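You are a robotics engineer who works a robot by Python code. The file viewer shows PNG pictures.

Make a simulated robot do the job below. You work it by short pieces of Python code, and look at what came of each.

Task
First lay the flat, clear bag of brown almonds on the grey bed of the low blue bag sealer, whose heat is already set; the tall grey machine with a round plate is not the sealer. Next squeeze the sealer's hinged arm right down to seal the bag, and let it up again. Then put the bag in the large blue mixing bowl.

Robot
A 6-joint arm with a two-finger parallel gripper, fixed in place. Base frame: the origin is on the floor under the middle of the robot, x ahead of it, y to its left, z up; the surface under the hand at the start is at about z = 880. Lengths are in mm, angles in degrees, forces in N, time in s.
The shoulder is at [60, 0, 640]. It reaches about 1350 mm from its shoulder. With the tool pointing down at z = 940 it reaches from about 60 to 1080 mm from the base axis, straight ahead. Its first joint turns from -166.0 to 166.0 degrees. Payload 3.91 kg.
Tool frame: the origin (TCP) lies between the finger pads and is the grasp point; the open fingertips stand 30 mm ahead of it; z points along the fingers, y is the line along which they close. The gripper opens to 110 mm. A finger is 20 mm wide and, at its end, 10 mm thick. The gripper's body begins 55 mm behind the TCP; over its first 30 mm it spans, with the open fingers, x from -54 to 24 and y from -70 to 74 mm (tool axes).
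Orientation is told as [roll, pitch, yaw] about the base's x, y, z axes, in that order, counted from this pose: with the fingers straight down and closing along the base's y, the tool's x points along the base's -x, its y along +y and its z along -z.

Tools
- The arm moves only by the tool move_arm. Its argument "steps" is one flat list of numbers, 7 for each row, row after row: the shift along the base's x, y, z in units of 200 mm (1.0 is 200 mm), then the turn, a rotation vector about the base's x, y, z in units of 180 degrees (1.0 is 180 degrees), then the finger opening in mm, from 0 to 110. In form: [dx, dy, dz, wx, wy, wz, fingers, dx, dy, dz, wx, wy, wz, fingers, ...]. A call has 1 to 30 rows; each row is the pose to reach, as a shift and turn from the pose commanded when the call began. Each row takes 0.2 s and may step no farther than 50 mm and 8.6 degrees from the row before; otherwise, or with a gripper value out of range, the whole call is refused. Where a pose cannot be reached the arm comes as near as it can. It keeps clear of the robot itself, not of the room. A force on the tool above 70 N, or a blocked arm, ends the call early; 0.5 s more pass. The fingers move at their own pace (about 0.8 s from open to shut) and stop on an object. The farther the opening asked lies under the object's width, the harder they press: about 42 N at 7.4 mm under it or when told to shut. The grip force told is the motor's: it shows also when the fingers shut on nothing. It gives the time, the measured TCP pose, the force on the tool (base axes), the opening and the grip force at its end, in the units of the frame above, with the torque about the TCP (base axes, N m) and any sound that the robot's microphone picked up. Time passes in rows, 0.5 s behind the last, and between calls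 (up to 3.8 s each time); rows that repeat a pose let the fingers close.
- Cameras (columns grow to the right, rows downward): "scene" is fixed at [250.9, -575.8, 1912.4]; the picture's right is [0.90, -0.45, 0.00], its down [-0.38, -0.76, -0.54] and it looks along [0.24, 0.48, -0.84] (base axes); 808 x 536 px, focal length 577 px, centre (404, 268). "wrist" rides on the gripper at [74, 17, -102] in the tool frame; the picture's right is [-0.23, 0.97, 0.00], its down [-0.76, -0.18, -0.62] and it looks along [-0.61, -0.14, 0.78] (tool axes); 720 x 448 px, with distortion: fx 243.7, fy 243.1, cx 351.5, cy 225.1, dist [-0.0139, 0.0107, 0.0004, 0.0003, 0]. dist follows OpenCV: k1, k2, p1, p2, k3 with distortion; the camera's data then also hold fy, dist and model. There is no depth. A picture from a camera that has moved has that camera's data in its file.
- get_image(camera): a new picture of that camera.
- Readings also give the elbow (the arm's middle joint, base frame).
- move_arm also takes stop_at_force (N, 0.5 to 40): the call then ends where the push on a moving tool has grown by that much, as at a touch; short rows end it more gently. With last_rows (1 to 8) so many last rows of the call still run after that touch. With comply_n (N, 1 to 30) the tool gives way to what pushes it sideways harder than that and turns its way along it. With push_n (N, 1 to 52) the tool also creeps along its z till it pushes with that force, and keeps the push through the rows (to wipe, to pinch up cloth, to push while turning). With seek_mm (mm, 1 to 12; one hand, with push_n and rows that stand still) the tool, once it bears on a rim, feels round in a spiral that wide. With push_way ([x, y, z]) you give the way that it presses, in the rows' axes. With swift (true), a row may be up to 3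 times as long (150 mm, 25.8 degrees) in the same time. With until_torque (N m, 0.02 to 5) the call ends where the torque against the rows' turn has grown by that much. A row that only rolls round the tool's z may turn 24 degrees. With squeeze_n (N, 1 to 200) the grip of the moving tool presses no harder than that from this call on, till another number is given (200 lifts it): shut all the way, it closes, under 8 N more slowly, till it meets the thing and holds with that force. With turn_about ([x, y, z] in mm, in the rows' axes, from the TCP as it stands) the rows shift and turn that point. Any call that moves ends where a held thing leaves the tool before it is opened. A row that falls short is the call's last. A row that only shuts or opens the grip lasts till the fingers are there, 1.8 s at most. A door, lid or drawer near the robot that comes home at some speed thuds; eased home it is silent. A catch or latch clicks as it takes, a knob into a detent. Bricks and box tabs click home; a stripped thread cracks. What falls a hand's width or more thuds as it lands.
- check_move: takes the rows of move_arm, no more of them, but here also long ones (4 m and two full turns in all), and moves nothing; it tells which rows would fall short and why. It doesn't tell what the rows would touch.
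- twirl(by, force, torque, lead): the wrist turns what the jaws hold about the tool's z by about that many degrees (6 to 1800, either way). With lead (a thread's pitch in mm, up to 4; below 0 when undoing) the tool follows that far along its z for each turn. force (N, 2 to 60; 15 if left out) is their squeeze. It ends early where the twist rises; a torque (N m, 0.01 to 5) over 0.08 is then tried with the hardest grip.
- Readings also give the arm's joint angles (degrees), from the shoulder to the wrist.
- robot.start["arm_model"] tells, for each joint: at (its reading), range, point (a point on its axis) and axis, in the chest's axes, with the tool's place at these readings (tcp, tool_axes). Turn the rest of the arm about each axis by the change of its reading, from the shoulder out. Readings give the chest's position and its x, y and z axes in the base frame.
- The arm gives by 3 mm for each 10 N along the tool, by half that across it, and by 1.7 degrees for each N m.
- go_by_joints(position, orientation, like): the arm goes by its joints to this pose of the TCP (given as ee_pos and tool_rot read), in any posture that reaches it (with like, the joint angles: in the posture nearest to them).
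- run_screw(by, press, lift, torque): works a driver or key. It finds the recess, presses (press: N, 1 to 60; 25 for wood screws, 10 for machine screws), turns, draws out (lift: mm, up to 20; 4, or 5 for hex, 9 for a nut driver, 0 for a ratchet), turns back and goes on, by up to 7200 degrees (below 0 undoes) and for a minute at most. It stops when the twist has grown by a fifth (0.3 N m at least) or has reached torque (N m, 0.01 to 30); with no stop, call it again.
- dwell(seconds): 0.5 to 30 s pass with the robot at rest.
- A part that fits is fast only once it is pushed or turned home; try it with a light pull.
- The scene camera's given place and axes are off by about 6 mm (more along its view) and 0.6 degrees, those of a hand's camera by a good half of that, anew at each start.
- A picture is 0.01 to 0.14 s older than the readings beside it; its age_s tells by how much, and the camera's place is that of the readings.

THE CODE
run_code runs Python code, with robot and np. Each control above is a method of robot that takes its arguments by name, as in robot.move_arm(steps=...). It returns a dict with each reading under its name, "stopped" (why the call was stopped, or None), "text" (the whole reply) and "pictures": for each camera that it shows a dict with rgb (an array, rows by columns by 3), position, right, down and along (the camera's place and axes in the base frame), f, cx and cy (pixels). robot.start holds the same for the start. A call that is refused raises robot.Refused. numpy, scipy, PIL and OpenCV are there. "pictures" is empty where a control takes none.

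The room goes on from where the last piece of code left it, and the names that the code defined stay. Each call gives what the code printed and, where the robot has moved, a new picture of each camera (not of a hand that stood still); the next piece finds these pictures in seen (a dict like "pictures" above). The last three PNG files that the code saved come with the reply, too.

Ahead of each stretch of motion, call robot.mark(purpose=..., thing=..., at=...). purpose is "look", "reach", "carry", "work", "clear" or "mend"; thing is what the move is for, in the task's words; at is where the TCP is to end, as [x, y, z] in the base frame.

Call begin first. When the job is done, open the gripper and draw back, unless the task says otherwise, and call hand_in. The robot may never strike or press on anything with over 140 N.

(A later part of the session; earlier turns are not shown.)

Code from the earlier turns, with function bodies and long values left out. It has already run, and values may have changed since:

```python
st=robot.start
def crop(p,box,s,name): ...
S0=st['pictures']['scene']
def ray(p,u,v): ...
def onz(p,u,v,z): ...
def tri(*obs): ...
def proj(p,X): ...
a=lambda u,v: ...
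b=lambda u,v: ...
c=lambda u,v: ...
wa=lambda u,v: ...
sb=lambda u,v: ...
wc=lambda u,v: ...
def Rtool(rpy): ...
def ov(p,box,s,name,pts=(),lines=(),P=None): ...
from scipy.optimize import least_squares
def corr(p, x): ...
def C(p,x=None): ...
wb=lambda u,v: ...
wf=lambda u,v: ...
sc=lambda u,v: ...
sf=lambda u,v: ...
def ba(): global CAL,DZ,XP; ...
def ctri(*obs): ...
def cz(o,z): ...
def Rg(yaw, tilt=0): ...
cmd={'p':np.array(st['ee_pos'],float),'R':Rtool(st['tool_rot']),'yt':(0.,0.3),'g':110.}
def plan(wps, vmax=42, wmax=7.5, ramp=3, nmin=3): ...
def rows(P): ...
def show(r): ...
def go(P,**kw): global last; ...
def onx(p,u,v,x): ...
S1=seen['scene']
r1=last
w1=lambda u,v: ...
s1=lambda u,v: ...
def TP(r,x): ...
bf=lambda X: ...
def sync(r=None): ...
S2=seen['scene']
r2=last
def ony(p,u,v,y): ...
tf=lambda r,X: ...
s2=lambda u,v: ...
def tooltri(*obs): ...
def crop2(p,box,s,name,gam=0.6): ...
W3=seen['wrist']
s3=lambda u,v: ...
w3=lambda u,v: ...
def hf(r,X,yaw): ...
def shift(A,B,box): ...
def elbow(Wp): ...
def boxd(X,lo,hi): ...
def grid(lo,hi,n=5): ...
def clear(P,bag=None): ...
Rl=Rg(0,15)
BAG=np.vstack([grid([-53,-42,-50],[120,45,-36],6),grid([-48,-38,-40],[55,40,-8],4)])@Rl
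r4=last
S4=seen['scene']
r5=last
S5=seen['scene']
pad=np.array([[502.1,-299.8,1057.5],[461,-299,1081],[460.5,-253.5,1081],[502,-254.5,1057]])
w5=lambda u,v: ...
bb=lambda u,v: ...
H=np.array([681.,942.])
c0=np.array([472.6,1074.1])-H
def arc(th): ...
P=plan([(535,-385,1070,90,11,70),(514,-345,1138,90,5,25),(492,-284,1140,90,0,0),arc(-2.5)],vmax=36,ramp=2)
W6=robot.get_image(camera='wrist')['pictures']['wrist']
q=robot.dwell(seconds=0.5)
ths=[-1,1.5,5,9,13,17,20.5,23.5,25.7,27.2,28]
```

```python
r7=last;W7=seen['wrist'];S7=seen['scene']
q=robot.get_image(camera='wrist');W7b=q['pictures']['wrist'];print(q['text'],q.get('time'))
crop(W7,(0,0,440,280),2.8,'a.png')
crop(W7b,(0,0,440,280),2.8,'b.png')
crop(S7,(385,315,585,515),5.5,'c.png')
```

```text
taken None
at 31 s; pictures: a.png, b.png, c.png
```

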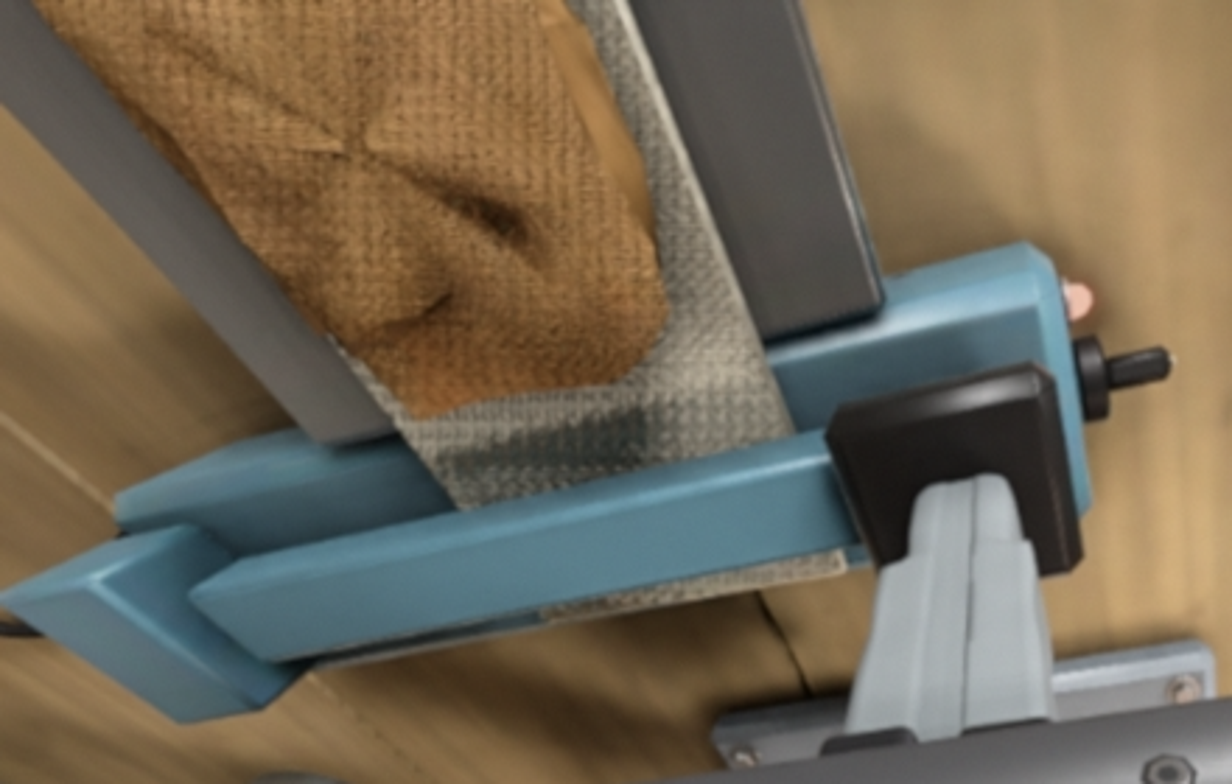

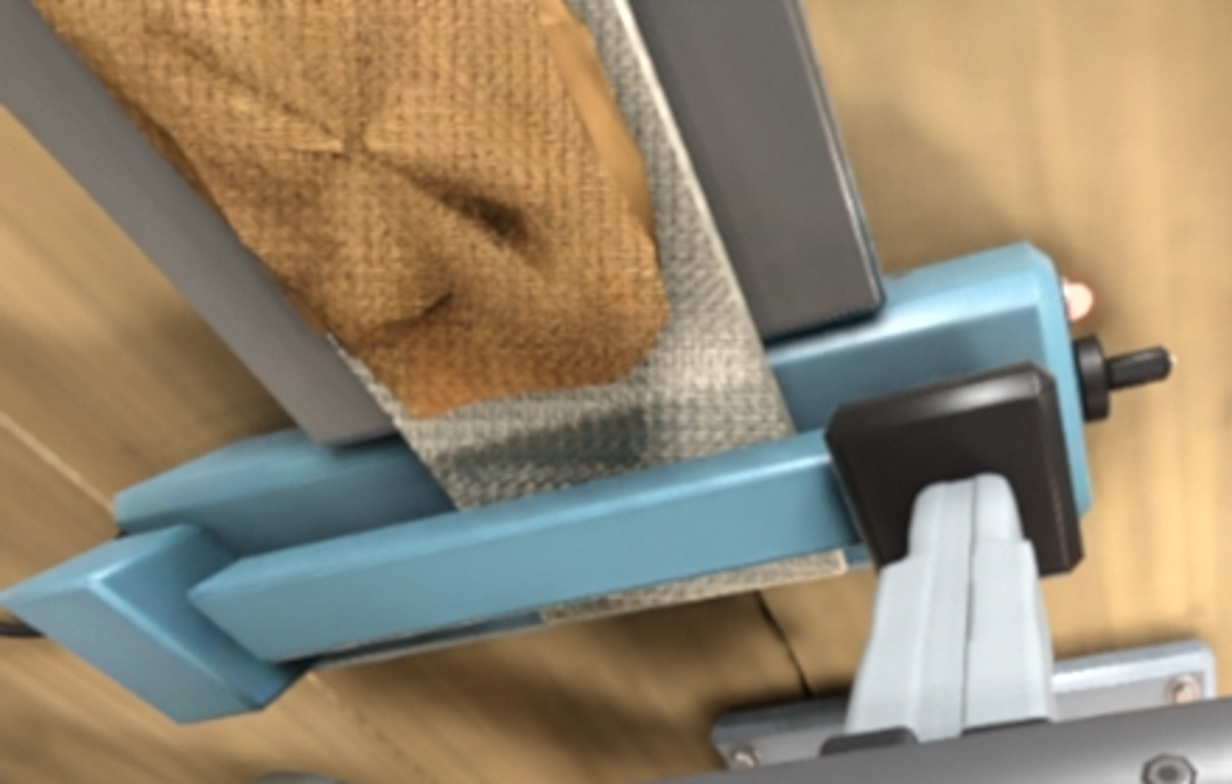

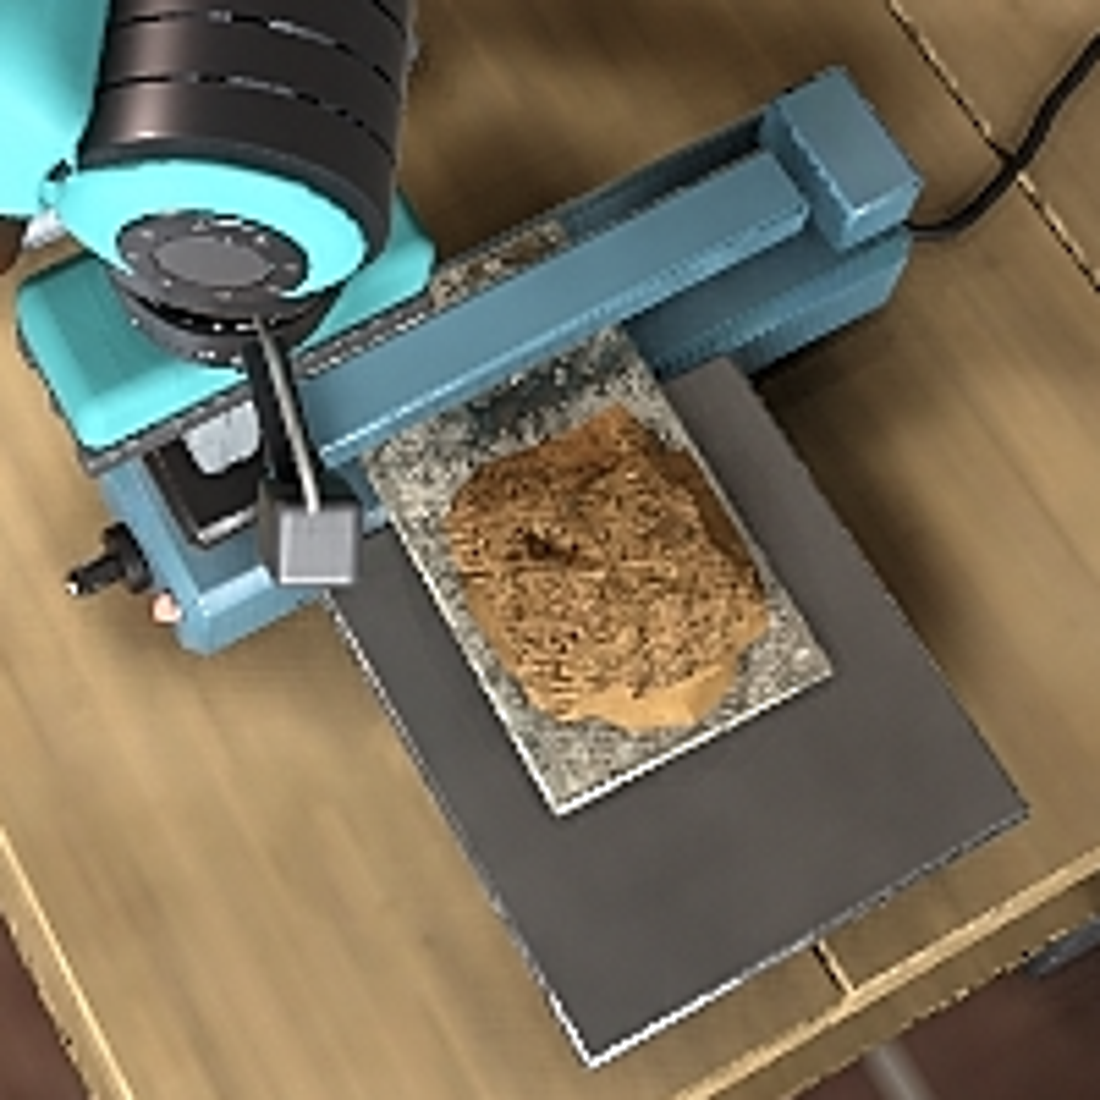

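```python
r=go([arc(28.5),arc(29),arc(29.1),arc(29.1),arc(29.1)])
for i in range(2):
    q=robot.dwell(seconds=1.0)
    p=robot.get_image(camera='wrist')['pictures']['wrist']
    print(q['time'],q['ee_pos'],q['ft_force'],[l for l in q['text'].split('\n') if 'heard' in l or 'mean' in l],p['rgb'][104:110,382:388].mean((0,1)))
```

```text
time: 31.6
ee_pos: [446.1, -276.4, 996.8]
tool_rot: [-0.4, 0.2, 89.8]
ft_force: [4.3, -3.4, 29.5]
mean force: [4.54, -3.1, 29.63]
moment: [0.02, -0.13, 0.0]
gripper_width: 0.2
grasp_force: 33.1
joint angles: [35.7, -11.8, 0.0, 109.4, 0.1, 81.9, -125.5]
elbow: [-1.3, 40.7, 1230.9]
joints allow a turn about the tool's z of: [290.0, -40.0]
chest position: [60.4, -0.9, 639.1]
chest axes: [[1.0, 0.0, -0.001], [0.0, 1.0, 0.0002], [0.001, -0.0002, 1.0]]
32.6 [446.1, -276.4, 996.8] [4.3, -3.3, 29.9] ['mean force: [4.41, -3.77, 29.97]'] [253.8 233.4 210.7]
33.6 [446.1, -276.4, 996.8] [3.6, -3.3, 29.5] ['mean force: [3.84, -3.48, 29.64]'] [253.2 225.2 202.7]
at 34 s; pictures: scene, wrist
```

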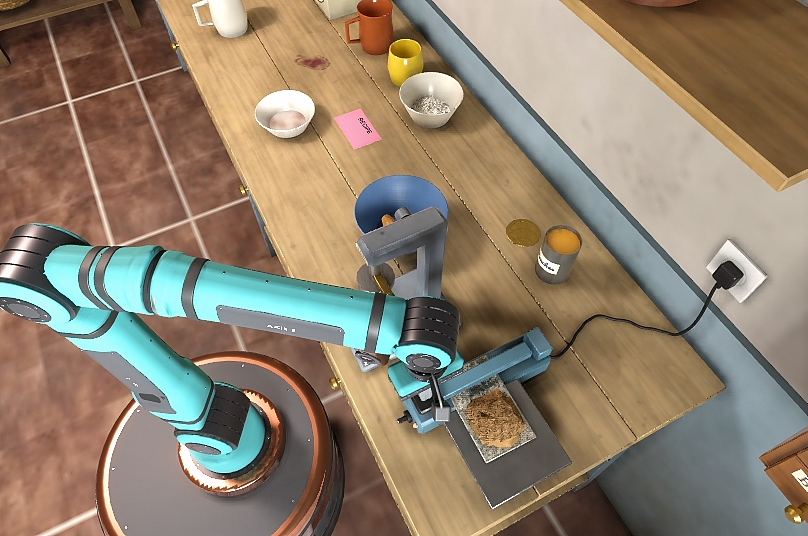

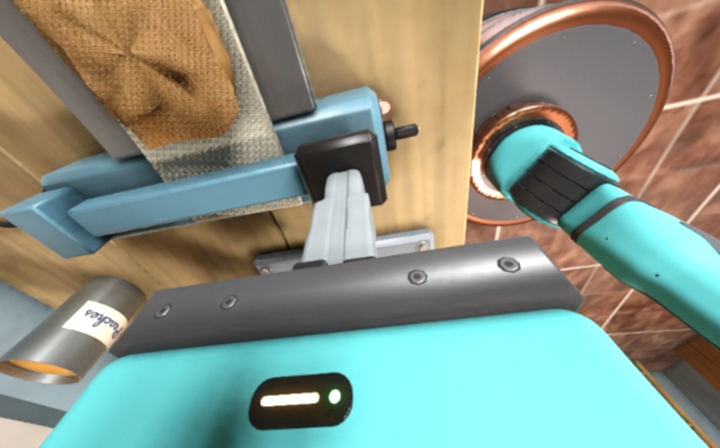

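```python
robot.mark(purpose='work',thing="sealer's hinged arm",at=[490,-277.5,1116])
up=[arc(t) for t in [27.5,25.5,22.5,18.5,14,9.5,5.5,2,-1,-3.5]]
sv=dict(cmd);cmd['p']=np.array(up[-1][:3])
P2=plan([(500,-295,1135,90,1,20),(524,-360,1125,89.5,4,80),(536,-385,1075,89,6,110),(536.6,-378,1030,88.6,6,110)],vmax=34,ramp=2)
cmd.update(sv)
print(P2,clear(P2[1:]))
r=go(up,squeeze_n=200)
```

```text
[[ 493.5 -281.8 1123.5   90.     0.3    5.2]
 [ 502.4 -300.6 1134.9   90.     1.3   25.6]
 [ 513.9 -332.3 1131.7   89.8    2.7   54.2]
 [ 525.3 -362.8 1123.4   89.5    4.2   83.2]
 [ 533.5 -380.5 1096.2   89.2    5.6  104.3]
 [ 536.3 -384.7 1063.    88.9    6.   110. ]
 [ 536.6 -380.8 1038.    88.7    6.   110. ]
 [ 536.6 -378.  1030.    88.6    6.   110. ]] {('hand', 'sealarm'): (15, 0)}
time: 36.1
ee_pos: [493.2, -275.2, 1117.5]
tool_rot: [0.0, 0.2, 89.9]
ft_force: [0.8, 0.2, -0.9]
moment: [-0.01, 0.0, 0.02]
gripper_width: 0.2
grasp_force: 32.2
joint angles: [32.6, -7.5, 0.0, 92.9, -0.1, 94.6, -122.4]
elbow: [34.5, 14.5, 1233.6]
joints allow a turn about the tool's z of: [290.0, -50.0]
chest position: [61.2, -1.2, 638.9]
chest axes: [[1.0, 0.0, -0.0021], [0.0, 1.0, 0.0007], [0.0021, -0.0007, 1.0]]
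at 36 s; pictures: scene, wrist
```

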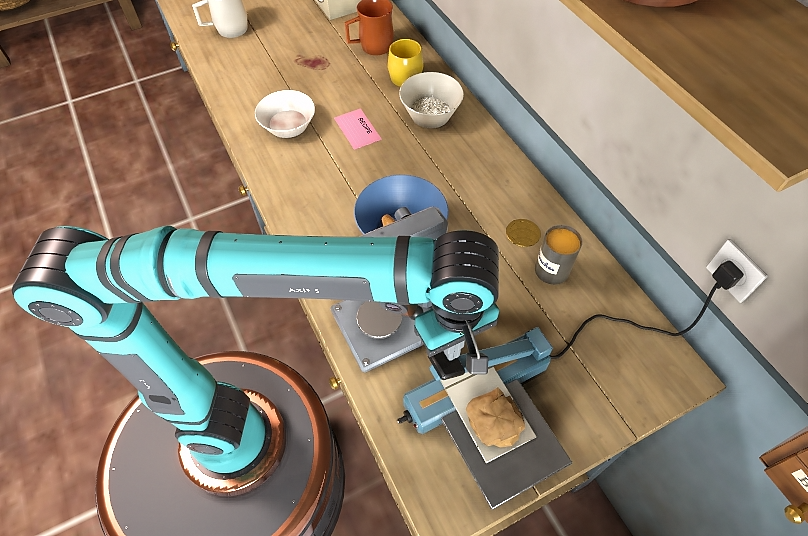

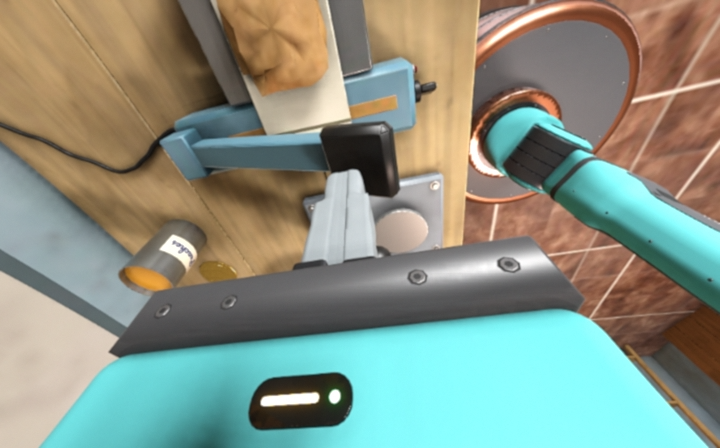

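```python
r8=last;W8=seen['wrist'];S8=seen['scene']
ov(W8,(160,0,460,210),4,'a.png',[],[np.vstack([pad,pad[:1]])],P=C(W8))
crop(S8,(385,315,585,515),5.5,'b.png')
crop(W8,(235,70,375,150),8,'c.png')
```

```text
at 36 s; pictures: a.png, b.png, c.png
```

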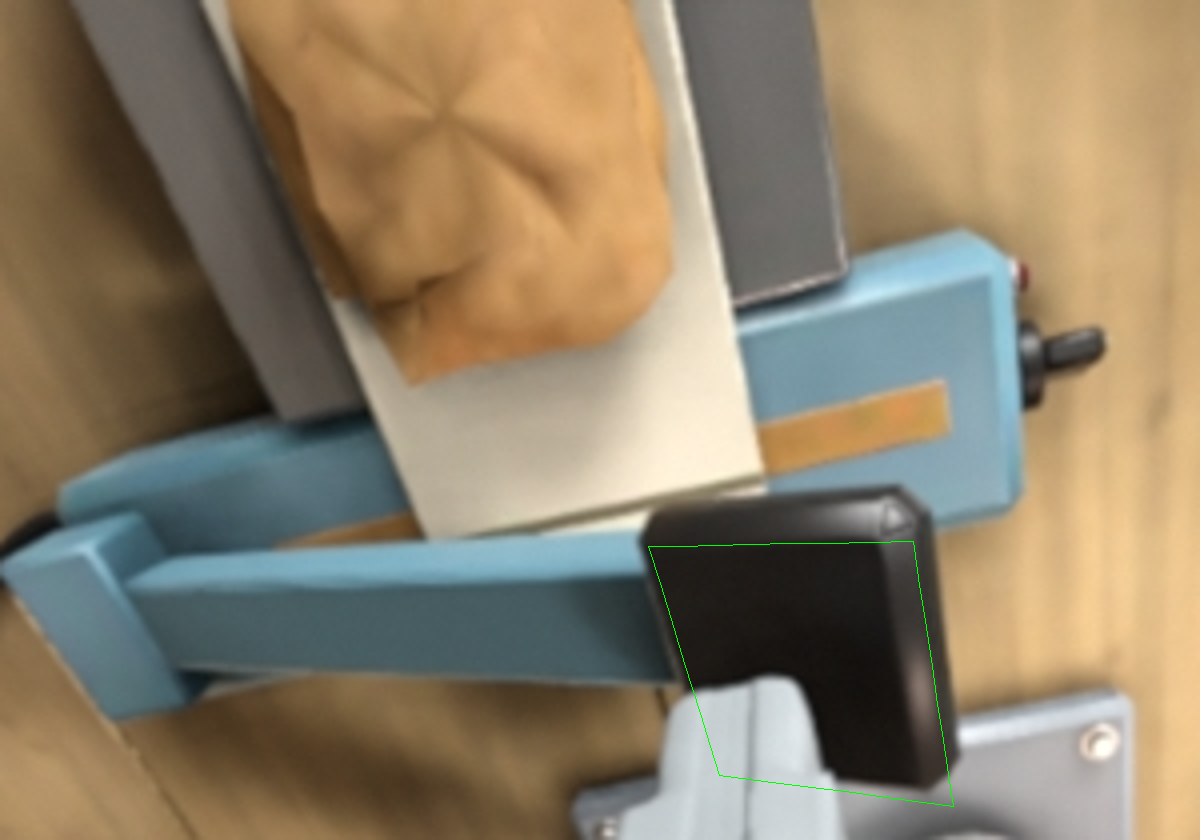

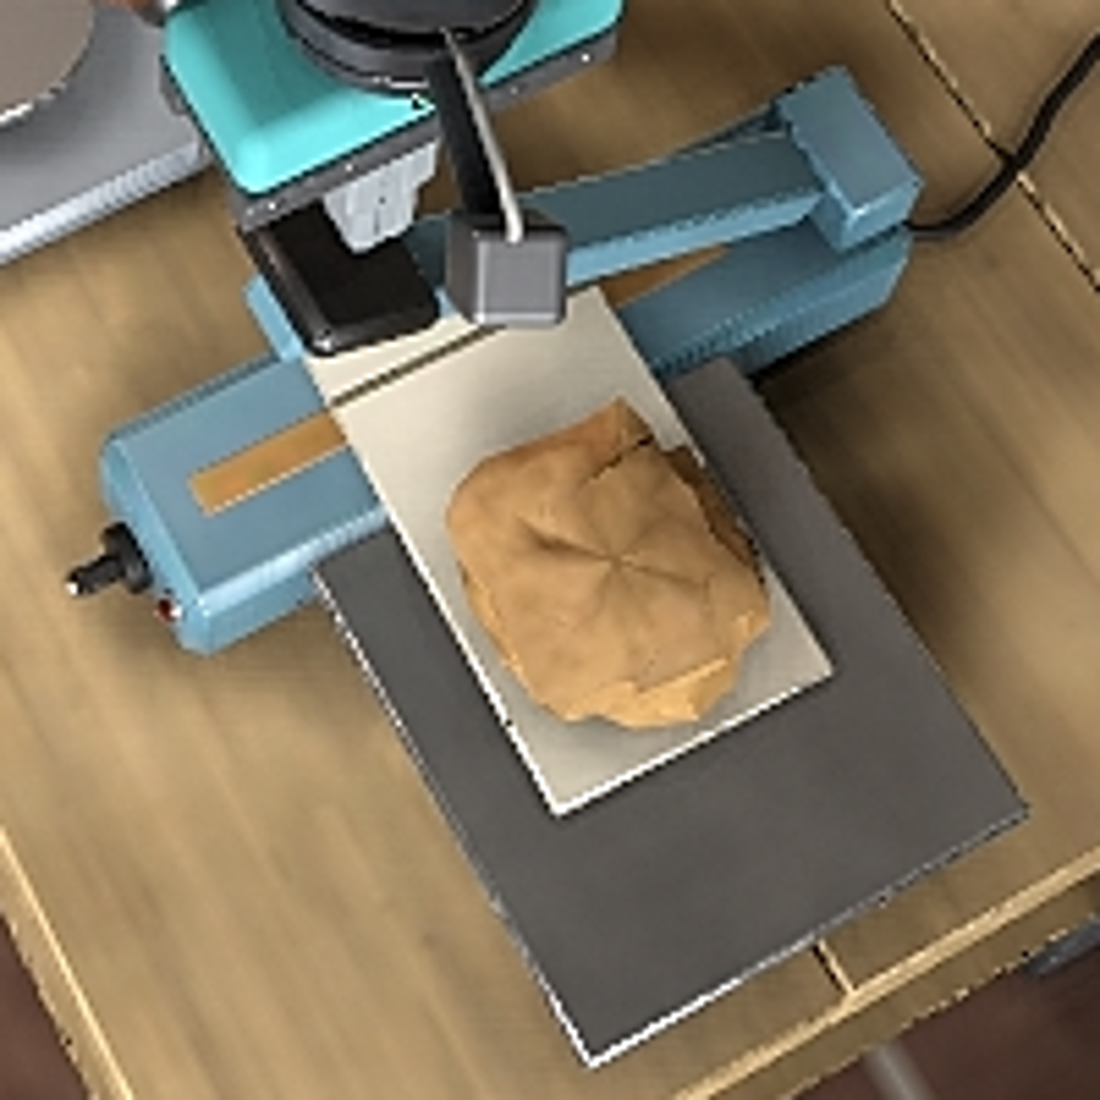

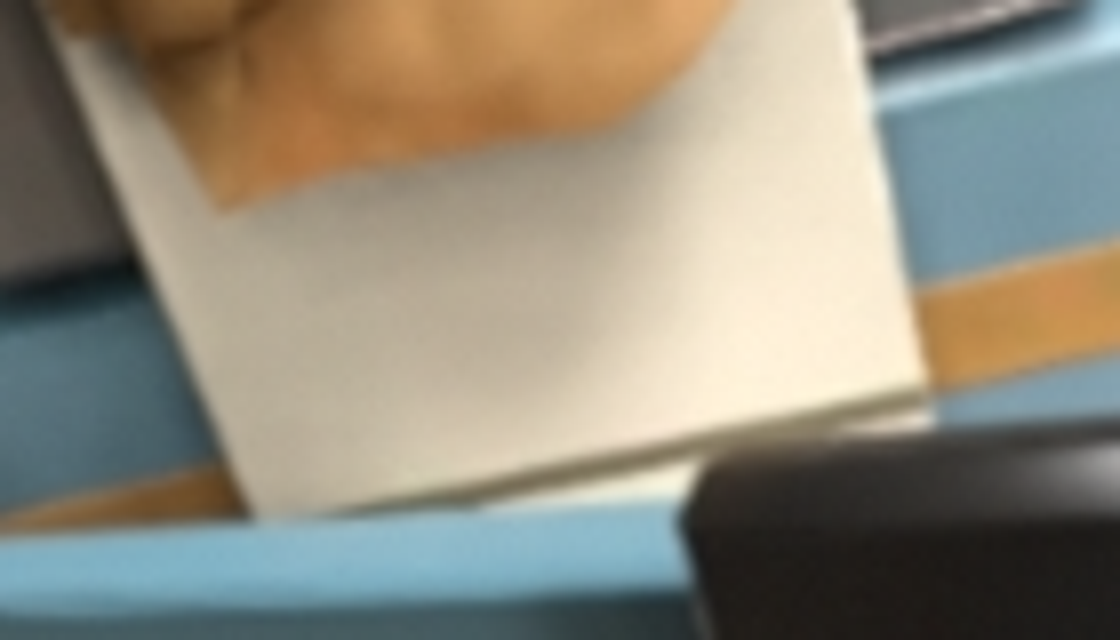

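```python
rimobs=[wc(*q) for q in [(632,300),(880,20),(1130,270),(865,592),(700,130),(1050,480),(1050,80),(700,510)]]+[sb(*q) for q in [(172,260),(400,72),(642,250),(250,120),(550,112),(215,360),(440,470)]]
def rres(x): return [np.linalg.norm(cz(o,x[2])[:2]-x[:2])-x[3] for o in rimobs]
s=least_squares(rres,[595,104,960,98],loss='soft_l1');BW=s.x;print('rim',BW,np.round(s.fun,1))
bot=[wc(*q) for q in [(745,300),(870,172),(985,290),(860,447),(785,205),(955,395),(945,200),(775,405)]]
T_=np.array([cz(o,885) for o in bot]);A=np.c_[2*T_[:,:2],np.ones(len(T_))];s=np.linalg.lstsq(A,(T_[:,:2]**2).sum(1),rcond=None)[0];print('bottom',s[:2],np.sqrt(s[2]+s[0]**2+s[1]**2))
circ=lambda c_,r_,z:[[c_[0]+r_*np.cos(t),c_[1]+r_*np.sin(t),z] for t in np.linspace(0,2*np.pi,40)]
ov(W3,(440,30,720,280),4,'a.png',[],[circ(BW,BW[3],BW[2]),circ(BW,58,882)],P=C(W3))
crop2(S5,(470,325,540,385),12,'b.png',0.7)
crop2(S8,(390,285,500,365),9,'c.png',0.7)
```

```text
rim [598.1 107.2 959.7  99. ] [ 0.3  0.2 -0.4  1.  -0.9 -6.5  0.2 -1.6  0.1  0.9  0.3  0.8 -0.5 -1.5
 14.5]
bottom [597.2 106.9] 55.4930601128764
at 36 s; pictures: a.png, b.png, c.png
```

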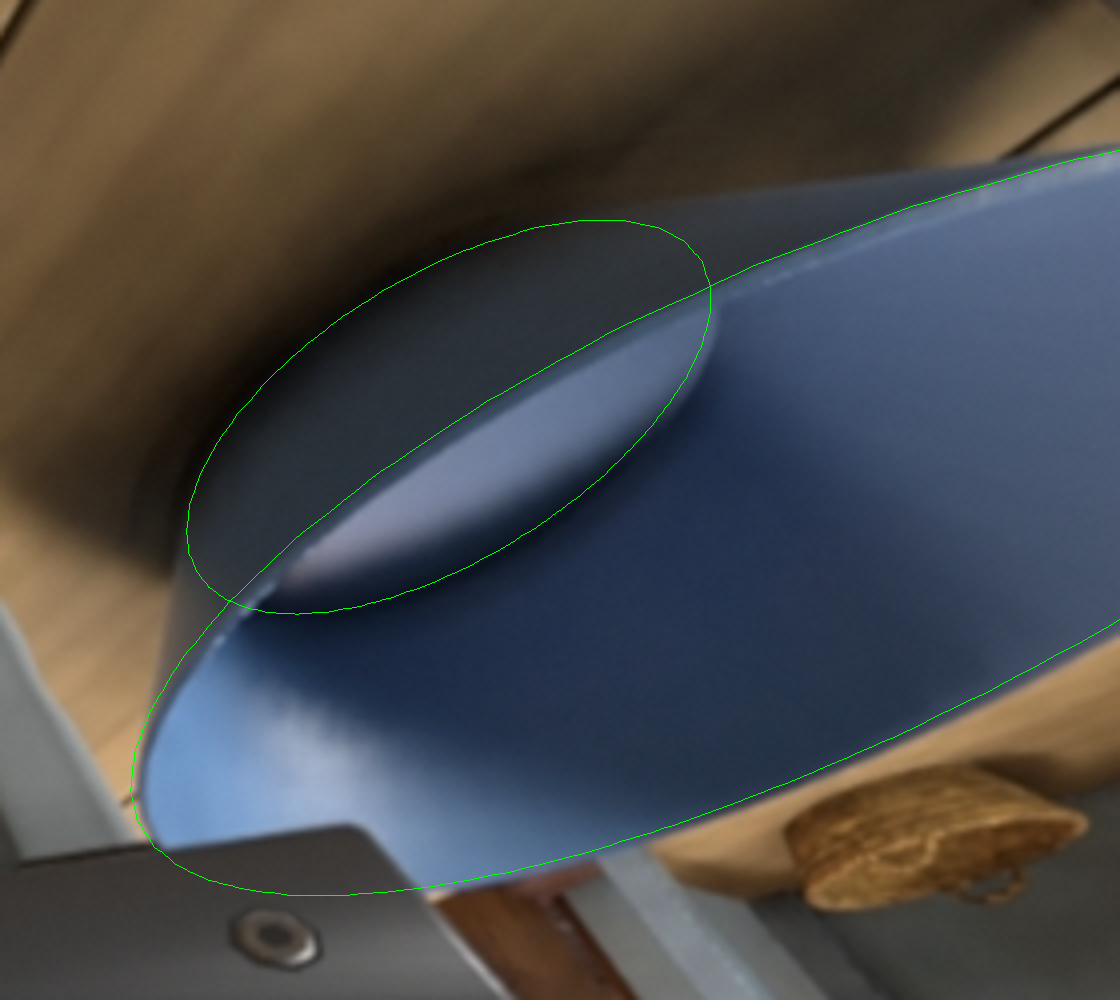

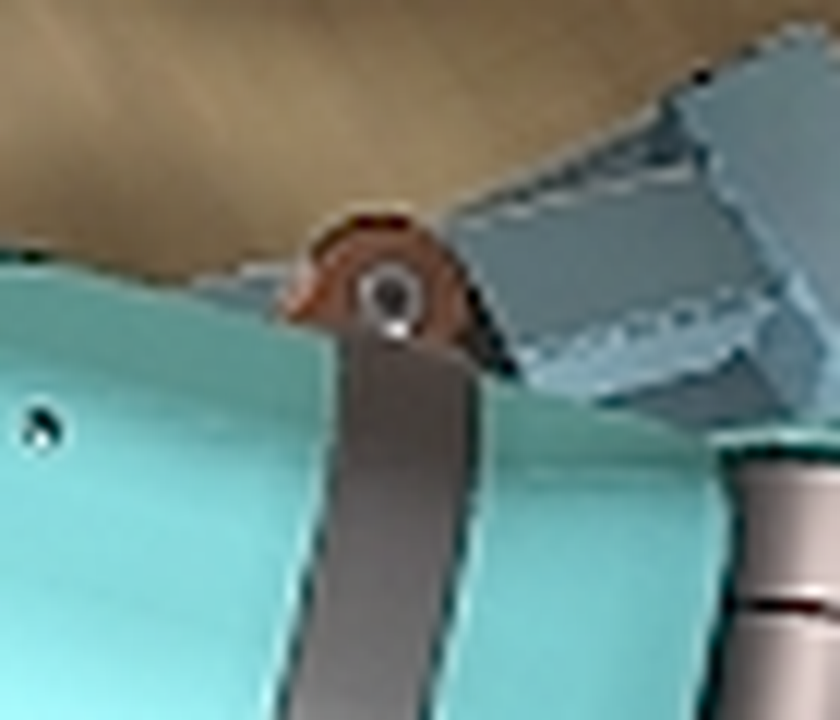

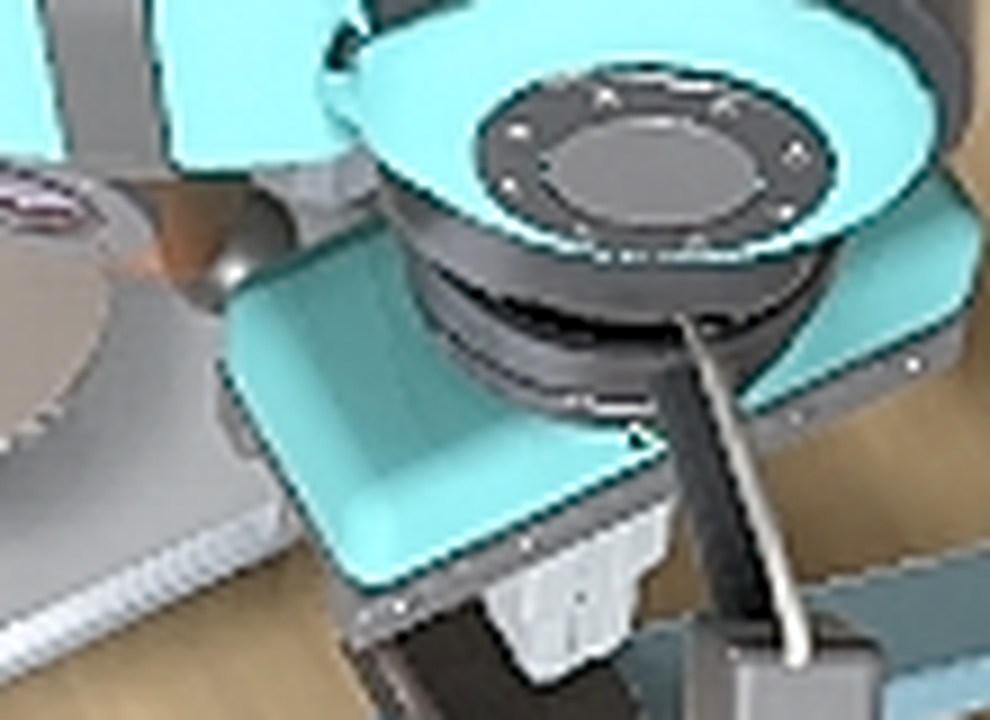

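```python
print('round',tooltri((r2,(S2,473.3,150.3)),(r8,(S8,394.5,307.3))))
print('tip',tooltri((r4,(S4,527.6,390.4)),(r5,(S5,502.5,349.6))))
print('tip2',tooltri((r4,(S4,527.6,390.4)),(r5,(S5,502.5,349.6)),(r1,(S1,478,80))))
for r_,p,q in [(r5,S5,(502.5,349.6)),(r4,S4,(527.6,390.4)),(r8,S8,(394.5,307.3)),(r8,S8,(410,315)),(st,S0,(461,14.5)),(st,S0,(444,19))]:
    o,d=ray(C(p),*q);o=tf(r_,o);d=Rtool(r_['tool_rot']).T@d
    print(q,[(o+d*(zz-o[2])/d[2]).round().tolist() for zz in(-60,-80,-100,-120,-140,-160)])
crop2(S7,(335,320,435,400),10,'a.png',0.7)
crop2(S8,(350,280,450,360),10,'b.png',0.7)
```

```text
round (array([ -42.4,   78.6, -112.9]), [1.0, 1.0])
tip (array([ -87.3,   -1.2, -127.1]), [0.0, 0.0])
tip2 (array([ -87.7,    4.7, -143.5]), [0.2, 1.2, 1.1])
(502.5, 349.6) [[-91.0, -25.0, -60.0], [-90.0, -18.0, -80.0], [-89.0, -11.0, -100.0], [-88.0, -4.0, -120.0], [-87.0, 3.0, -140.0], [-86.0, 11.0, -160.0]]
(527.6, 390.4) [[-85.0, -25.0, -60.0], [-86.0, -18.0, -80.0], [-86.0, -11.0, -100.0], [-87.0, -4.0, -120.0], [-88.0, 4.0, -140.0], [-88.0, 11.0, -160.0]]
(394.5, 307.3) [[-70.0, 66.0, -60.0], [-60.0, 70.0, -80.0], [-50.0, 75.0, -100.0], [-40.0, 80.0, -120.0], [-30.0, 84.0, -140.0], [-19.0, 89.0, -160.0]]
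(410, 315) [[-48.0, 52.0, -60.0], [-39.0, 57.0, -80.0], [-29.0, 62.0, -100.0], [-20.0, 67.0, -120.0], [-10.0, 72.0, -140.0], [-1.0, 77.0, -160.0]]
(461, 14.5) [[-129.0, 63.0, -60.0], [-113.0, 38.0, -80.0], [-96.0, 13.0, -100.0], [-79.0, -13.0, -120.0], [-63.0, -38.0, -140.0], [-46.0, -63.0, -160.0]]
(444, 19) [[-100.0, 66.0, -60.0], [-84.0, 41.0, -80.0], [-69.0, 15.0, -100.0], [-53.0, -10.0, -120.0], [-37.0, -35.0, -140.0], [-22.0, -61.0, -160.0]]
at 36 s; pictures: a.png, b.png
```

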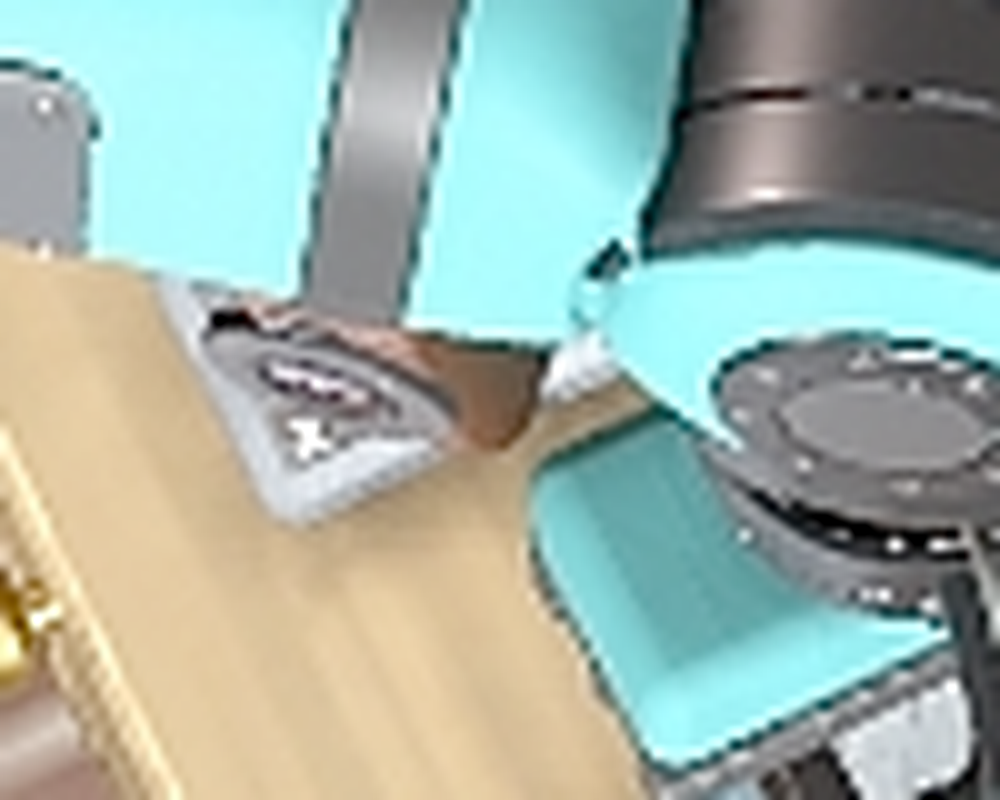

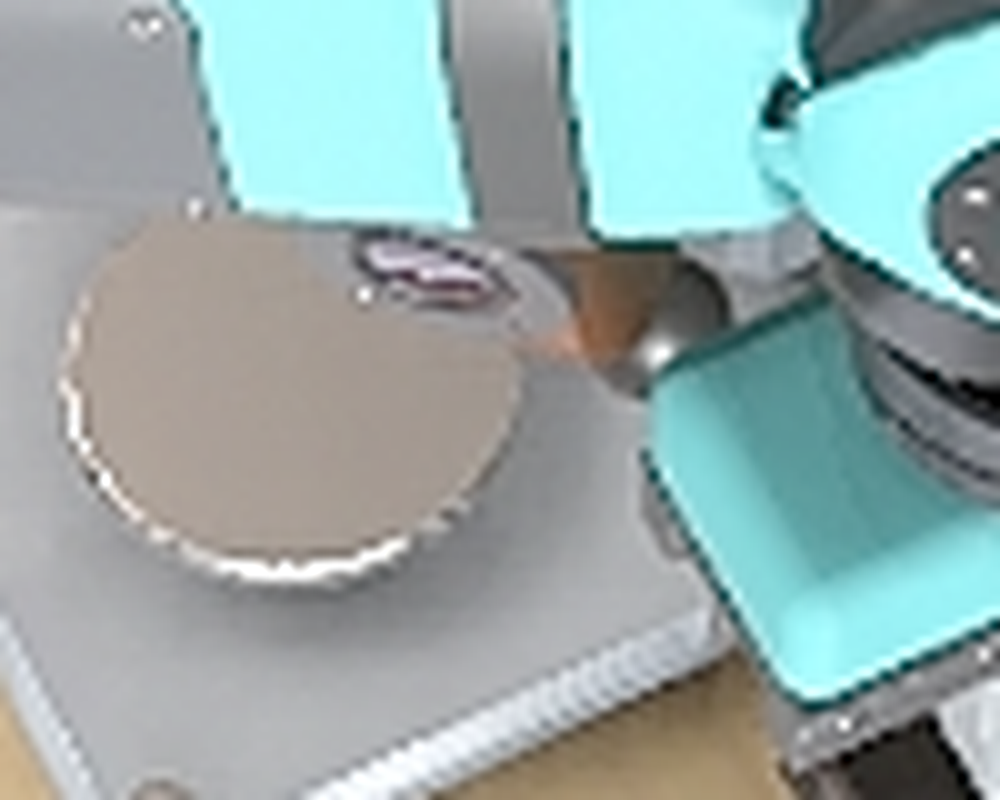

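```python
s8=lambda u,v:(S8,385+u/5.5,315+v/5.5)
print(cz(s8(560,813),934),cz(s8(833,672),934),cz(s8(617,560),959))
HAND=np.vstack([grid([-54,-70,-85],[24,74,-55]),grid([-30,-70,-110],[24,74,-85]),grid([-98,-45,-150],[-30,45,-95]),grid([-72,45,-140],[-20,90,-88],3),grid([60,0,-125],[100,35,-82],3),grid([-10,-68,-55],[10,68,30],3)])
g2=np.array([536.6,-371.,968.])
PG=plan([(506,-308,1140,90,3,25),(527,-378,1125,89.3,10,85),(536.3,-396,1060,88.8,15,110),(536.5,-378,998,88.6,15,110),(*g2,88.6,15,110)],vmax=34,ramp=3)
print(PG,clear(PG[2:]),clear(PG[-3:]))
# bowl pose
yb=-45.;m=np.array([np.cos(np.radians(yb)),np.sin(np.radians(yb)),0]);tb=25.
def rin(z): return 55+(z-884)*42/77
for zb in (898,902,906):
    xb=-np.sqrt(rin(zb)**2-49**2);print(zb,xb,np.degrees(np.arctan2(962-zb,83.7-xb)))
def bowlpose(zb,tb,s_=49,h=39):
    xb=-np.sqrt(rin(zb)**2-49**2);t=np.radians(tb)
    p=np.array([BW[0],BW[1],0])+m*(xb+s_*np.cos(t)-h*np.sin(t));p[2]=zb+s_*np.sin(t)+h*np.cos(t);return p
pb=bowlpose(902,25);print(pb)
X=pb+HAND@Rg(yb,40).T;rr=np.hypot(*(X[:,:2]-BW[:2]).T)
print('hand to rim',np.hypot(rr-98,X[:,2]-961).min())
sv=dict(cmd);cmd.update(p=g2.copy(),R=Rg(88.6,15),yt=(88.6,15),g=0.)
PC=plan([(536.5,-378,982,88.6,15,0),(536,-430,996,88.6,15,0),(542,-466,1060,86,15,0),(585,-430,1155,72,15,0),(672,-230,1192,35,17,0),(685,0,1200,-8,22,0),(630,125,1130,-38,33,0),(*(pb+[-4,6,70]),yb,40,0)],vmax=44,ramp=3)
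print(len(PC),clear(PC,BAG),clear(PC[4:],BAG))
cmd.update(sv)
print(robot.check_move(steps=rows(np.vstack([PG[::3],PC[::2],[[*pb,yb,40,0]]])))['text'])
```

```text
[ 486.  -416.6  934. ] [ 583.4 -419.6  934. ] [ 536.1 -364.1  959. ]
[[ 492.8 -280.6 1120.4   90.     0.3    2.5]
 [ 498.2 -290.5 1131.3   90.     1.3   10.6]
 [ 507.6 -312.4 1139.9   90.     3.4   28.7]
 [ 516.6 -342.3 1136.5   89.8    6.1   53. ]
 [ 524.7 -371.6 1128.6   89.4    9.    78.3]
 [ 532.1 -388.5 1104.7   89.1   12.6   98.9]
 [ 535.7 -395.  1074.2   88.9   14.7  108.5]
 [ 536.4 -393.6 1043.1   88.7   15.   110. ]
 [ 536.5 -383.  1013.5   88.6   15.   110. ]
 [ 536.5 -375.6  988.4   88.6   15.   110. ]
 [ 536.6 -372.1  973.1   88.6   15.   110. ]
 [ 536.6 -371.   968.    88.6   15.   110. ]] {('hand', 'sealarm'): (11, 9), ('fore', 'sealarm'): (41, 9), ('wrist', 'sealarm'): (57, 9)} {('fore', 'sealarm'): (41, 2), ('wrist', 'sealarm'): (57, 2), ('hand', 'sealarm'): (11, 2)}
898 -39.01684315249989 27.54320318478274
902 -42.431081699797325 25.440227181197162
906 -45.69463863518345 23.402215242926882
[587.8 117.4 958.1]
hand to rim 23.596537455629047
27 {('fore', 'sealarm'): (47, 0), ('wrist', 'sealarm'): (60, 0), ('hand', 'sealarm'): (15, 0), ('bag', 'sealarm'): (16, 2), ('hand', 'tall'): (20, 24), ('bag', 'tall'): (22, 14)} {('bag', 'sealarm'): (35, 1), ('hand', 'tall'): (20, 20), ('bag', 'tall'): (22, 10)}
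every row is in reach
at 36 s; pictures: scene, wrist
```

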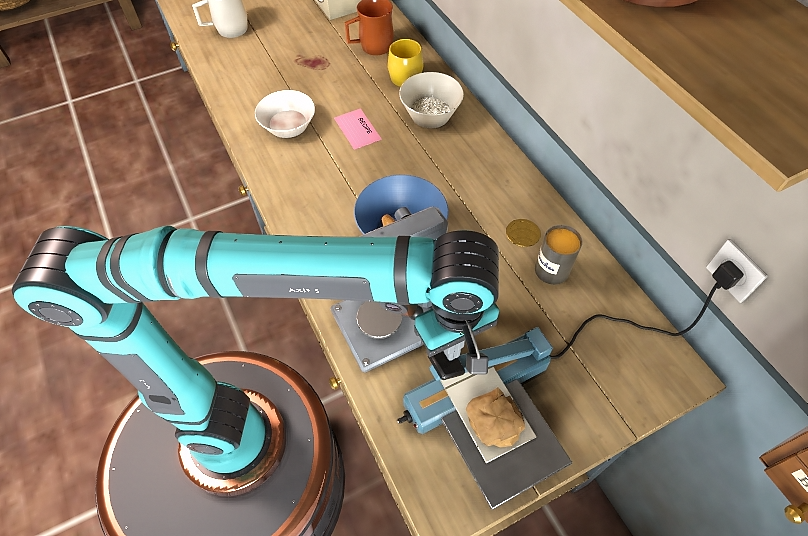

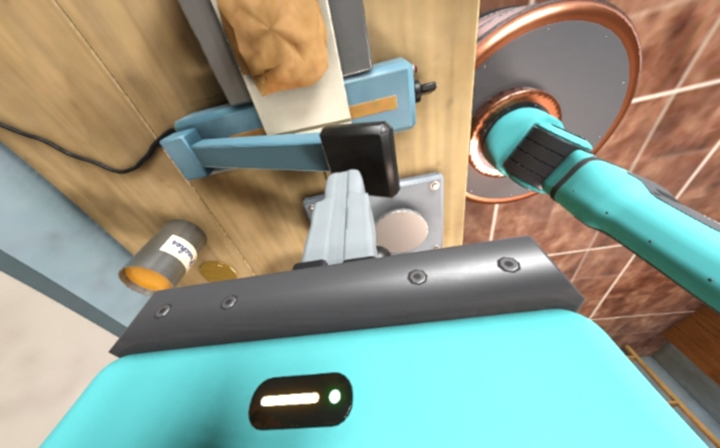

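```python
robot.mark(purpose='reach',thing='bag of almonds',at=g2.tolist())
r=go(PG)
if not r['stopped'] and abs(r['ft_force'][2])<3 and r['gripper_width']>100:
    r=go([(*g2,88.6,15,0)],squeeze_n=15)
```

```text
time: 39.6
ee_pos: [537.4, -370.6, 967.2]
tool_rot: [0.3, -14.9, 88.5]
ft_force: [-0.6, -0.5, 0.2]
moment: [0.0, 0.04, -0.02]
gripper_width: 108.5
grasp_force: 0.0
joint angles: [41.7, 4.1, 0.0, 96.9, 11.2, 88.9, -131.6]
elbow: [124.7, -59.6, 1227.5]
joints allow a turn about the tool's z of: [300.0, -40.0]
chest position: [61.3, -1.6, 638.8]
chest axes: [[1.0, 0.0, -0.0027], [0.0, 1.0, 0.0016], [0.0027, -0.0016, 1.0]]
time: 43.2
ee_pos: [537.6, -370.9, 967.5]
tool_rot: [0.1, -15.0, 88.6]
ft_force: [0.1, -1.1, 1.2]
mean force: [-0.04, -0.04, 0.83]
moment: [-0.01, -0.12, -0.06]
gripper_width: 74.4
grasp_force: 10.1
joint angles: [41.7, 4.1, 0.0, 96.9, 11.3, 88.9, -131.6]
elbow: [124.7, -59.6, 1227.5]
joints allow a turn about the tool's z of: [300.0, -40.0]
chest position: [61.4, -1.6, 638.8]
chest axes: [[1.0, -0.0001, -0.0027], [0.0001, 1.0, 0.0016], [0.0027, -0.0016, 1.0]]
at 43 s; pictures: scene, wrist
```

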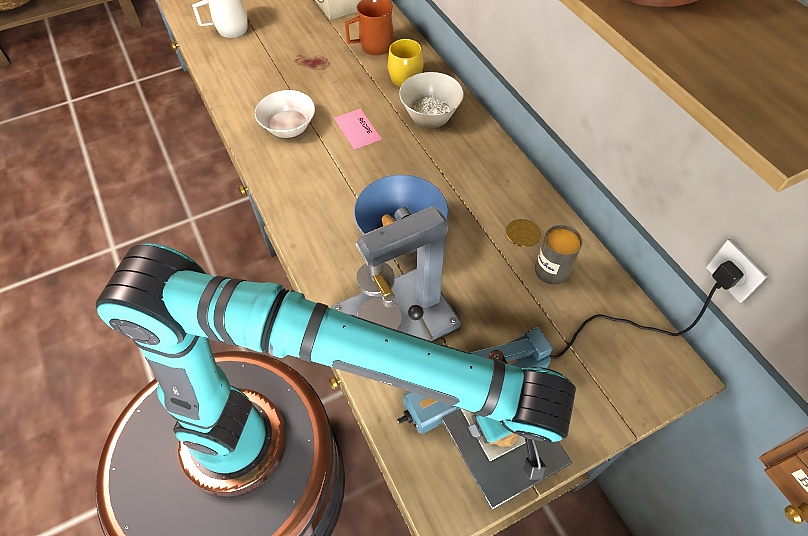

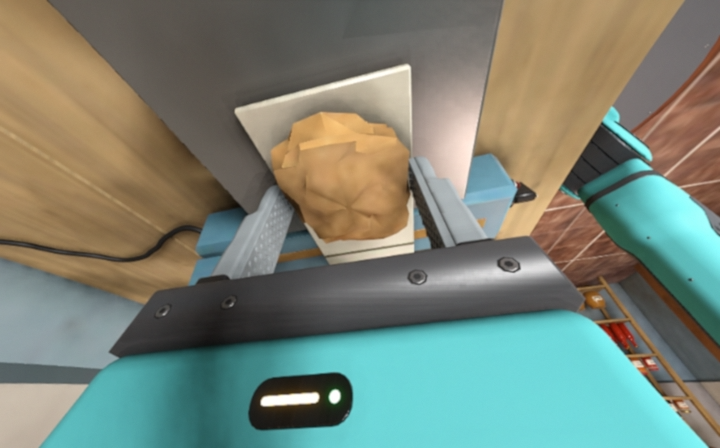

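```python
robot.mark(purpose='carry',thing='bag of almonds',at=pb.round(1).tolist())
r=go(plan([(536.6,-378,983,88.6,15,0),(536,-425,997,88.6,15,0),(537,-455,1020,88.6,15,0)],vmax=24,ramp=2))
```

```text
time: 45.2
ee_pos: [536.9, -455.6, 1020.9]
tool_rot: [0.2, -15.1, 88.6]
ft_force: [0.6, -0.2, -1.1]
moment: [-0.02, -0.02, 0.01]
gripper_width: 70.7
grasp_force: 12.4
joint angles: [47.0, 9.6, 0.0, 84.7, 10.4, 96.5, -135.5]
elbow: [160.5, -106.5, 1214.6]
joints allow a turn about the tool's z of: [300.0, -30.0]
chest position: [61.5, -1.9, 638.8]
chest axes: [[1.0, 0.0, -0.003], [0.0, 1.0, 0.0021], [0.003, -0.0021, 1.0]]
at 45 s; pictures: scene, wrist
```

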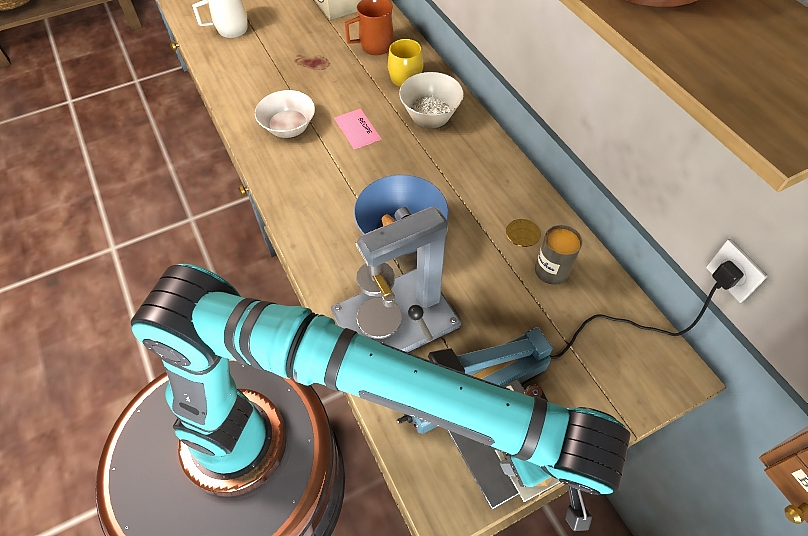

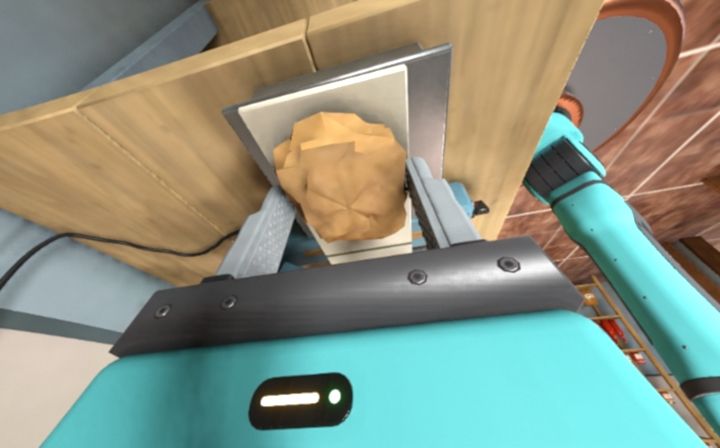

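```python
pre=pb+[-2,5,60]
PC=plan([(545,-466,1075,85,15,0),(590,-425,1158,70,15,0),(676,-230,1194,33,17,0),(688,5,1200,-10,22,0),(632,135,1130,-40,33,0),(*pre,yb,40,0)],vmax=43,ramp=4)
cl=clear(PC,BAG);print(len(PC),cl)
q=robot.check_move(steps=rows(PC));print(q['text'])
if 'every row' in q['text'] and min(v[0] for v in cl.values())>=18:
    robot.mark(purpose='carry',thing='bag of almonds',at=pb.round(1).tolist())
    r=go(PC)
```

```text
26 {('bag', 'sealarm'): (37, 3), ('hand', 'tall'): (24, 25), ('bag', 'tall'): (26, 12)}
every row is in reach
time: 51.5
ee_pos: [587.0, 121.5, 1017.3]
tool_rot: [0.2, -39.8, -45.1]
ft_force: [0.1, 0.4, -0.5]
moment: [0.03, 0.03, 0.04]
gripper_width: 70.7
grasp_force: 12.2
joint angles: [-26.4, -10.8, 0.0, 111.3, -40.2, 69.8, 82.5]
elbow: [-3.0, -28.9, 1231.5]
joints allow a turn about the tool's z of: [90.0, -250.0]
chest position: [62.6, 0.6, 640.0]
chest axes: [[1.0, 0.0, -0.0021], [0.0, 1.0, -0.0004], [0.0021, 0.0004, 1.0]]
at 51 s; pictures: scene, wrist
```

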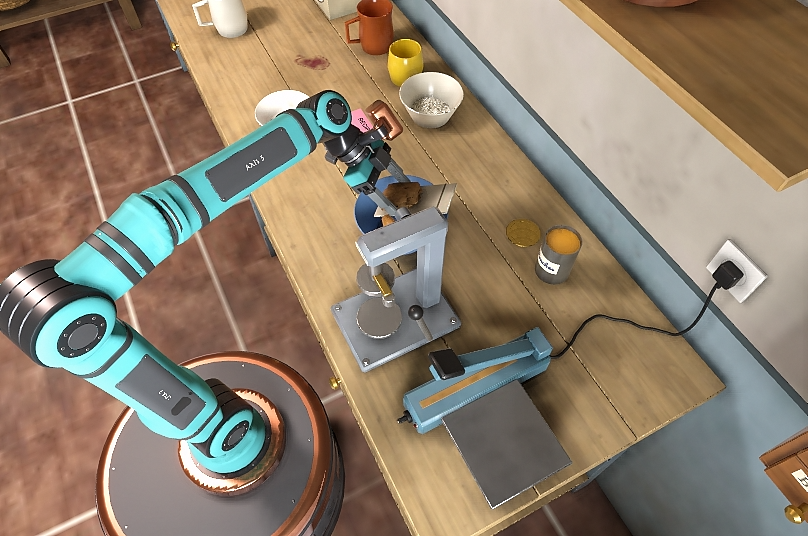

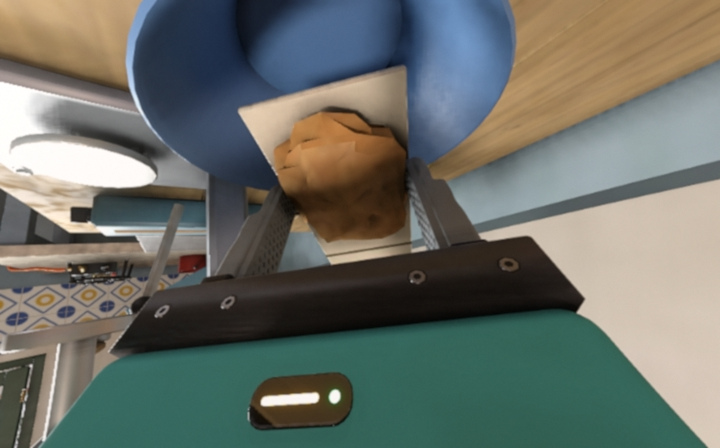

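```python
r9=last;W9=seen['wrist'];S9=seen['scene']
Rr=Rtool(r9['tool_rot']);Tp=np.array(r9['ee_pos'])
def bagout(T,R,w=41,z=-34.5,s0=-49):
    Q=np.array([[s0,-w,z],[s0,w,z],[s0+168,w,z],[s0+168,-w,z],[s0,-w,z]])@Rl
    return T+Q@R.T
ov(W9,(110,0,530,280),3,'a.png',[],[circ(BW,BW[3],961),circ(BW,55,884),bagout(Tp,Rr)],P=C(W9))
ov(S9,(320,85,480,265),6,'b.png',[],[bagout(Tp,Rr)],P=C(S9))
PD=plan([(*(pb+[0,0,12]),yb,40,0),(*pb,yb,40,0)],vmax=14,ramp=2);print(clear(PD,BAG))
```

```text
{('hand', 'tall'): (19, 6), ('bag', 'tall'): (46, 0)}
at 51 s; pictures: a.png, b.png
```

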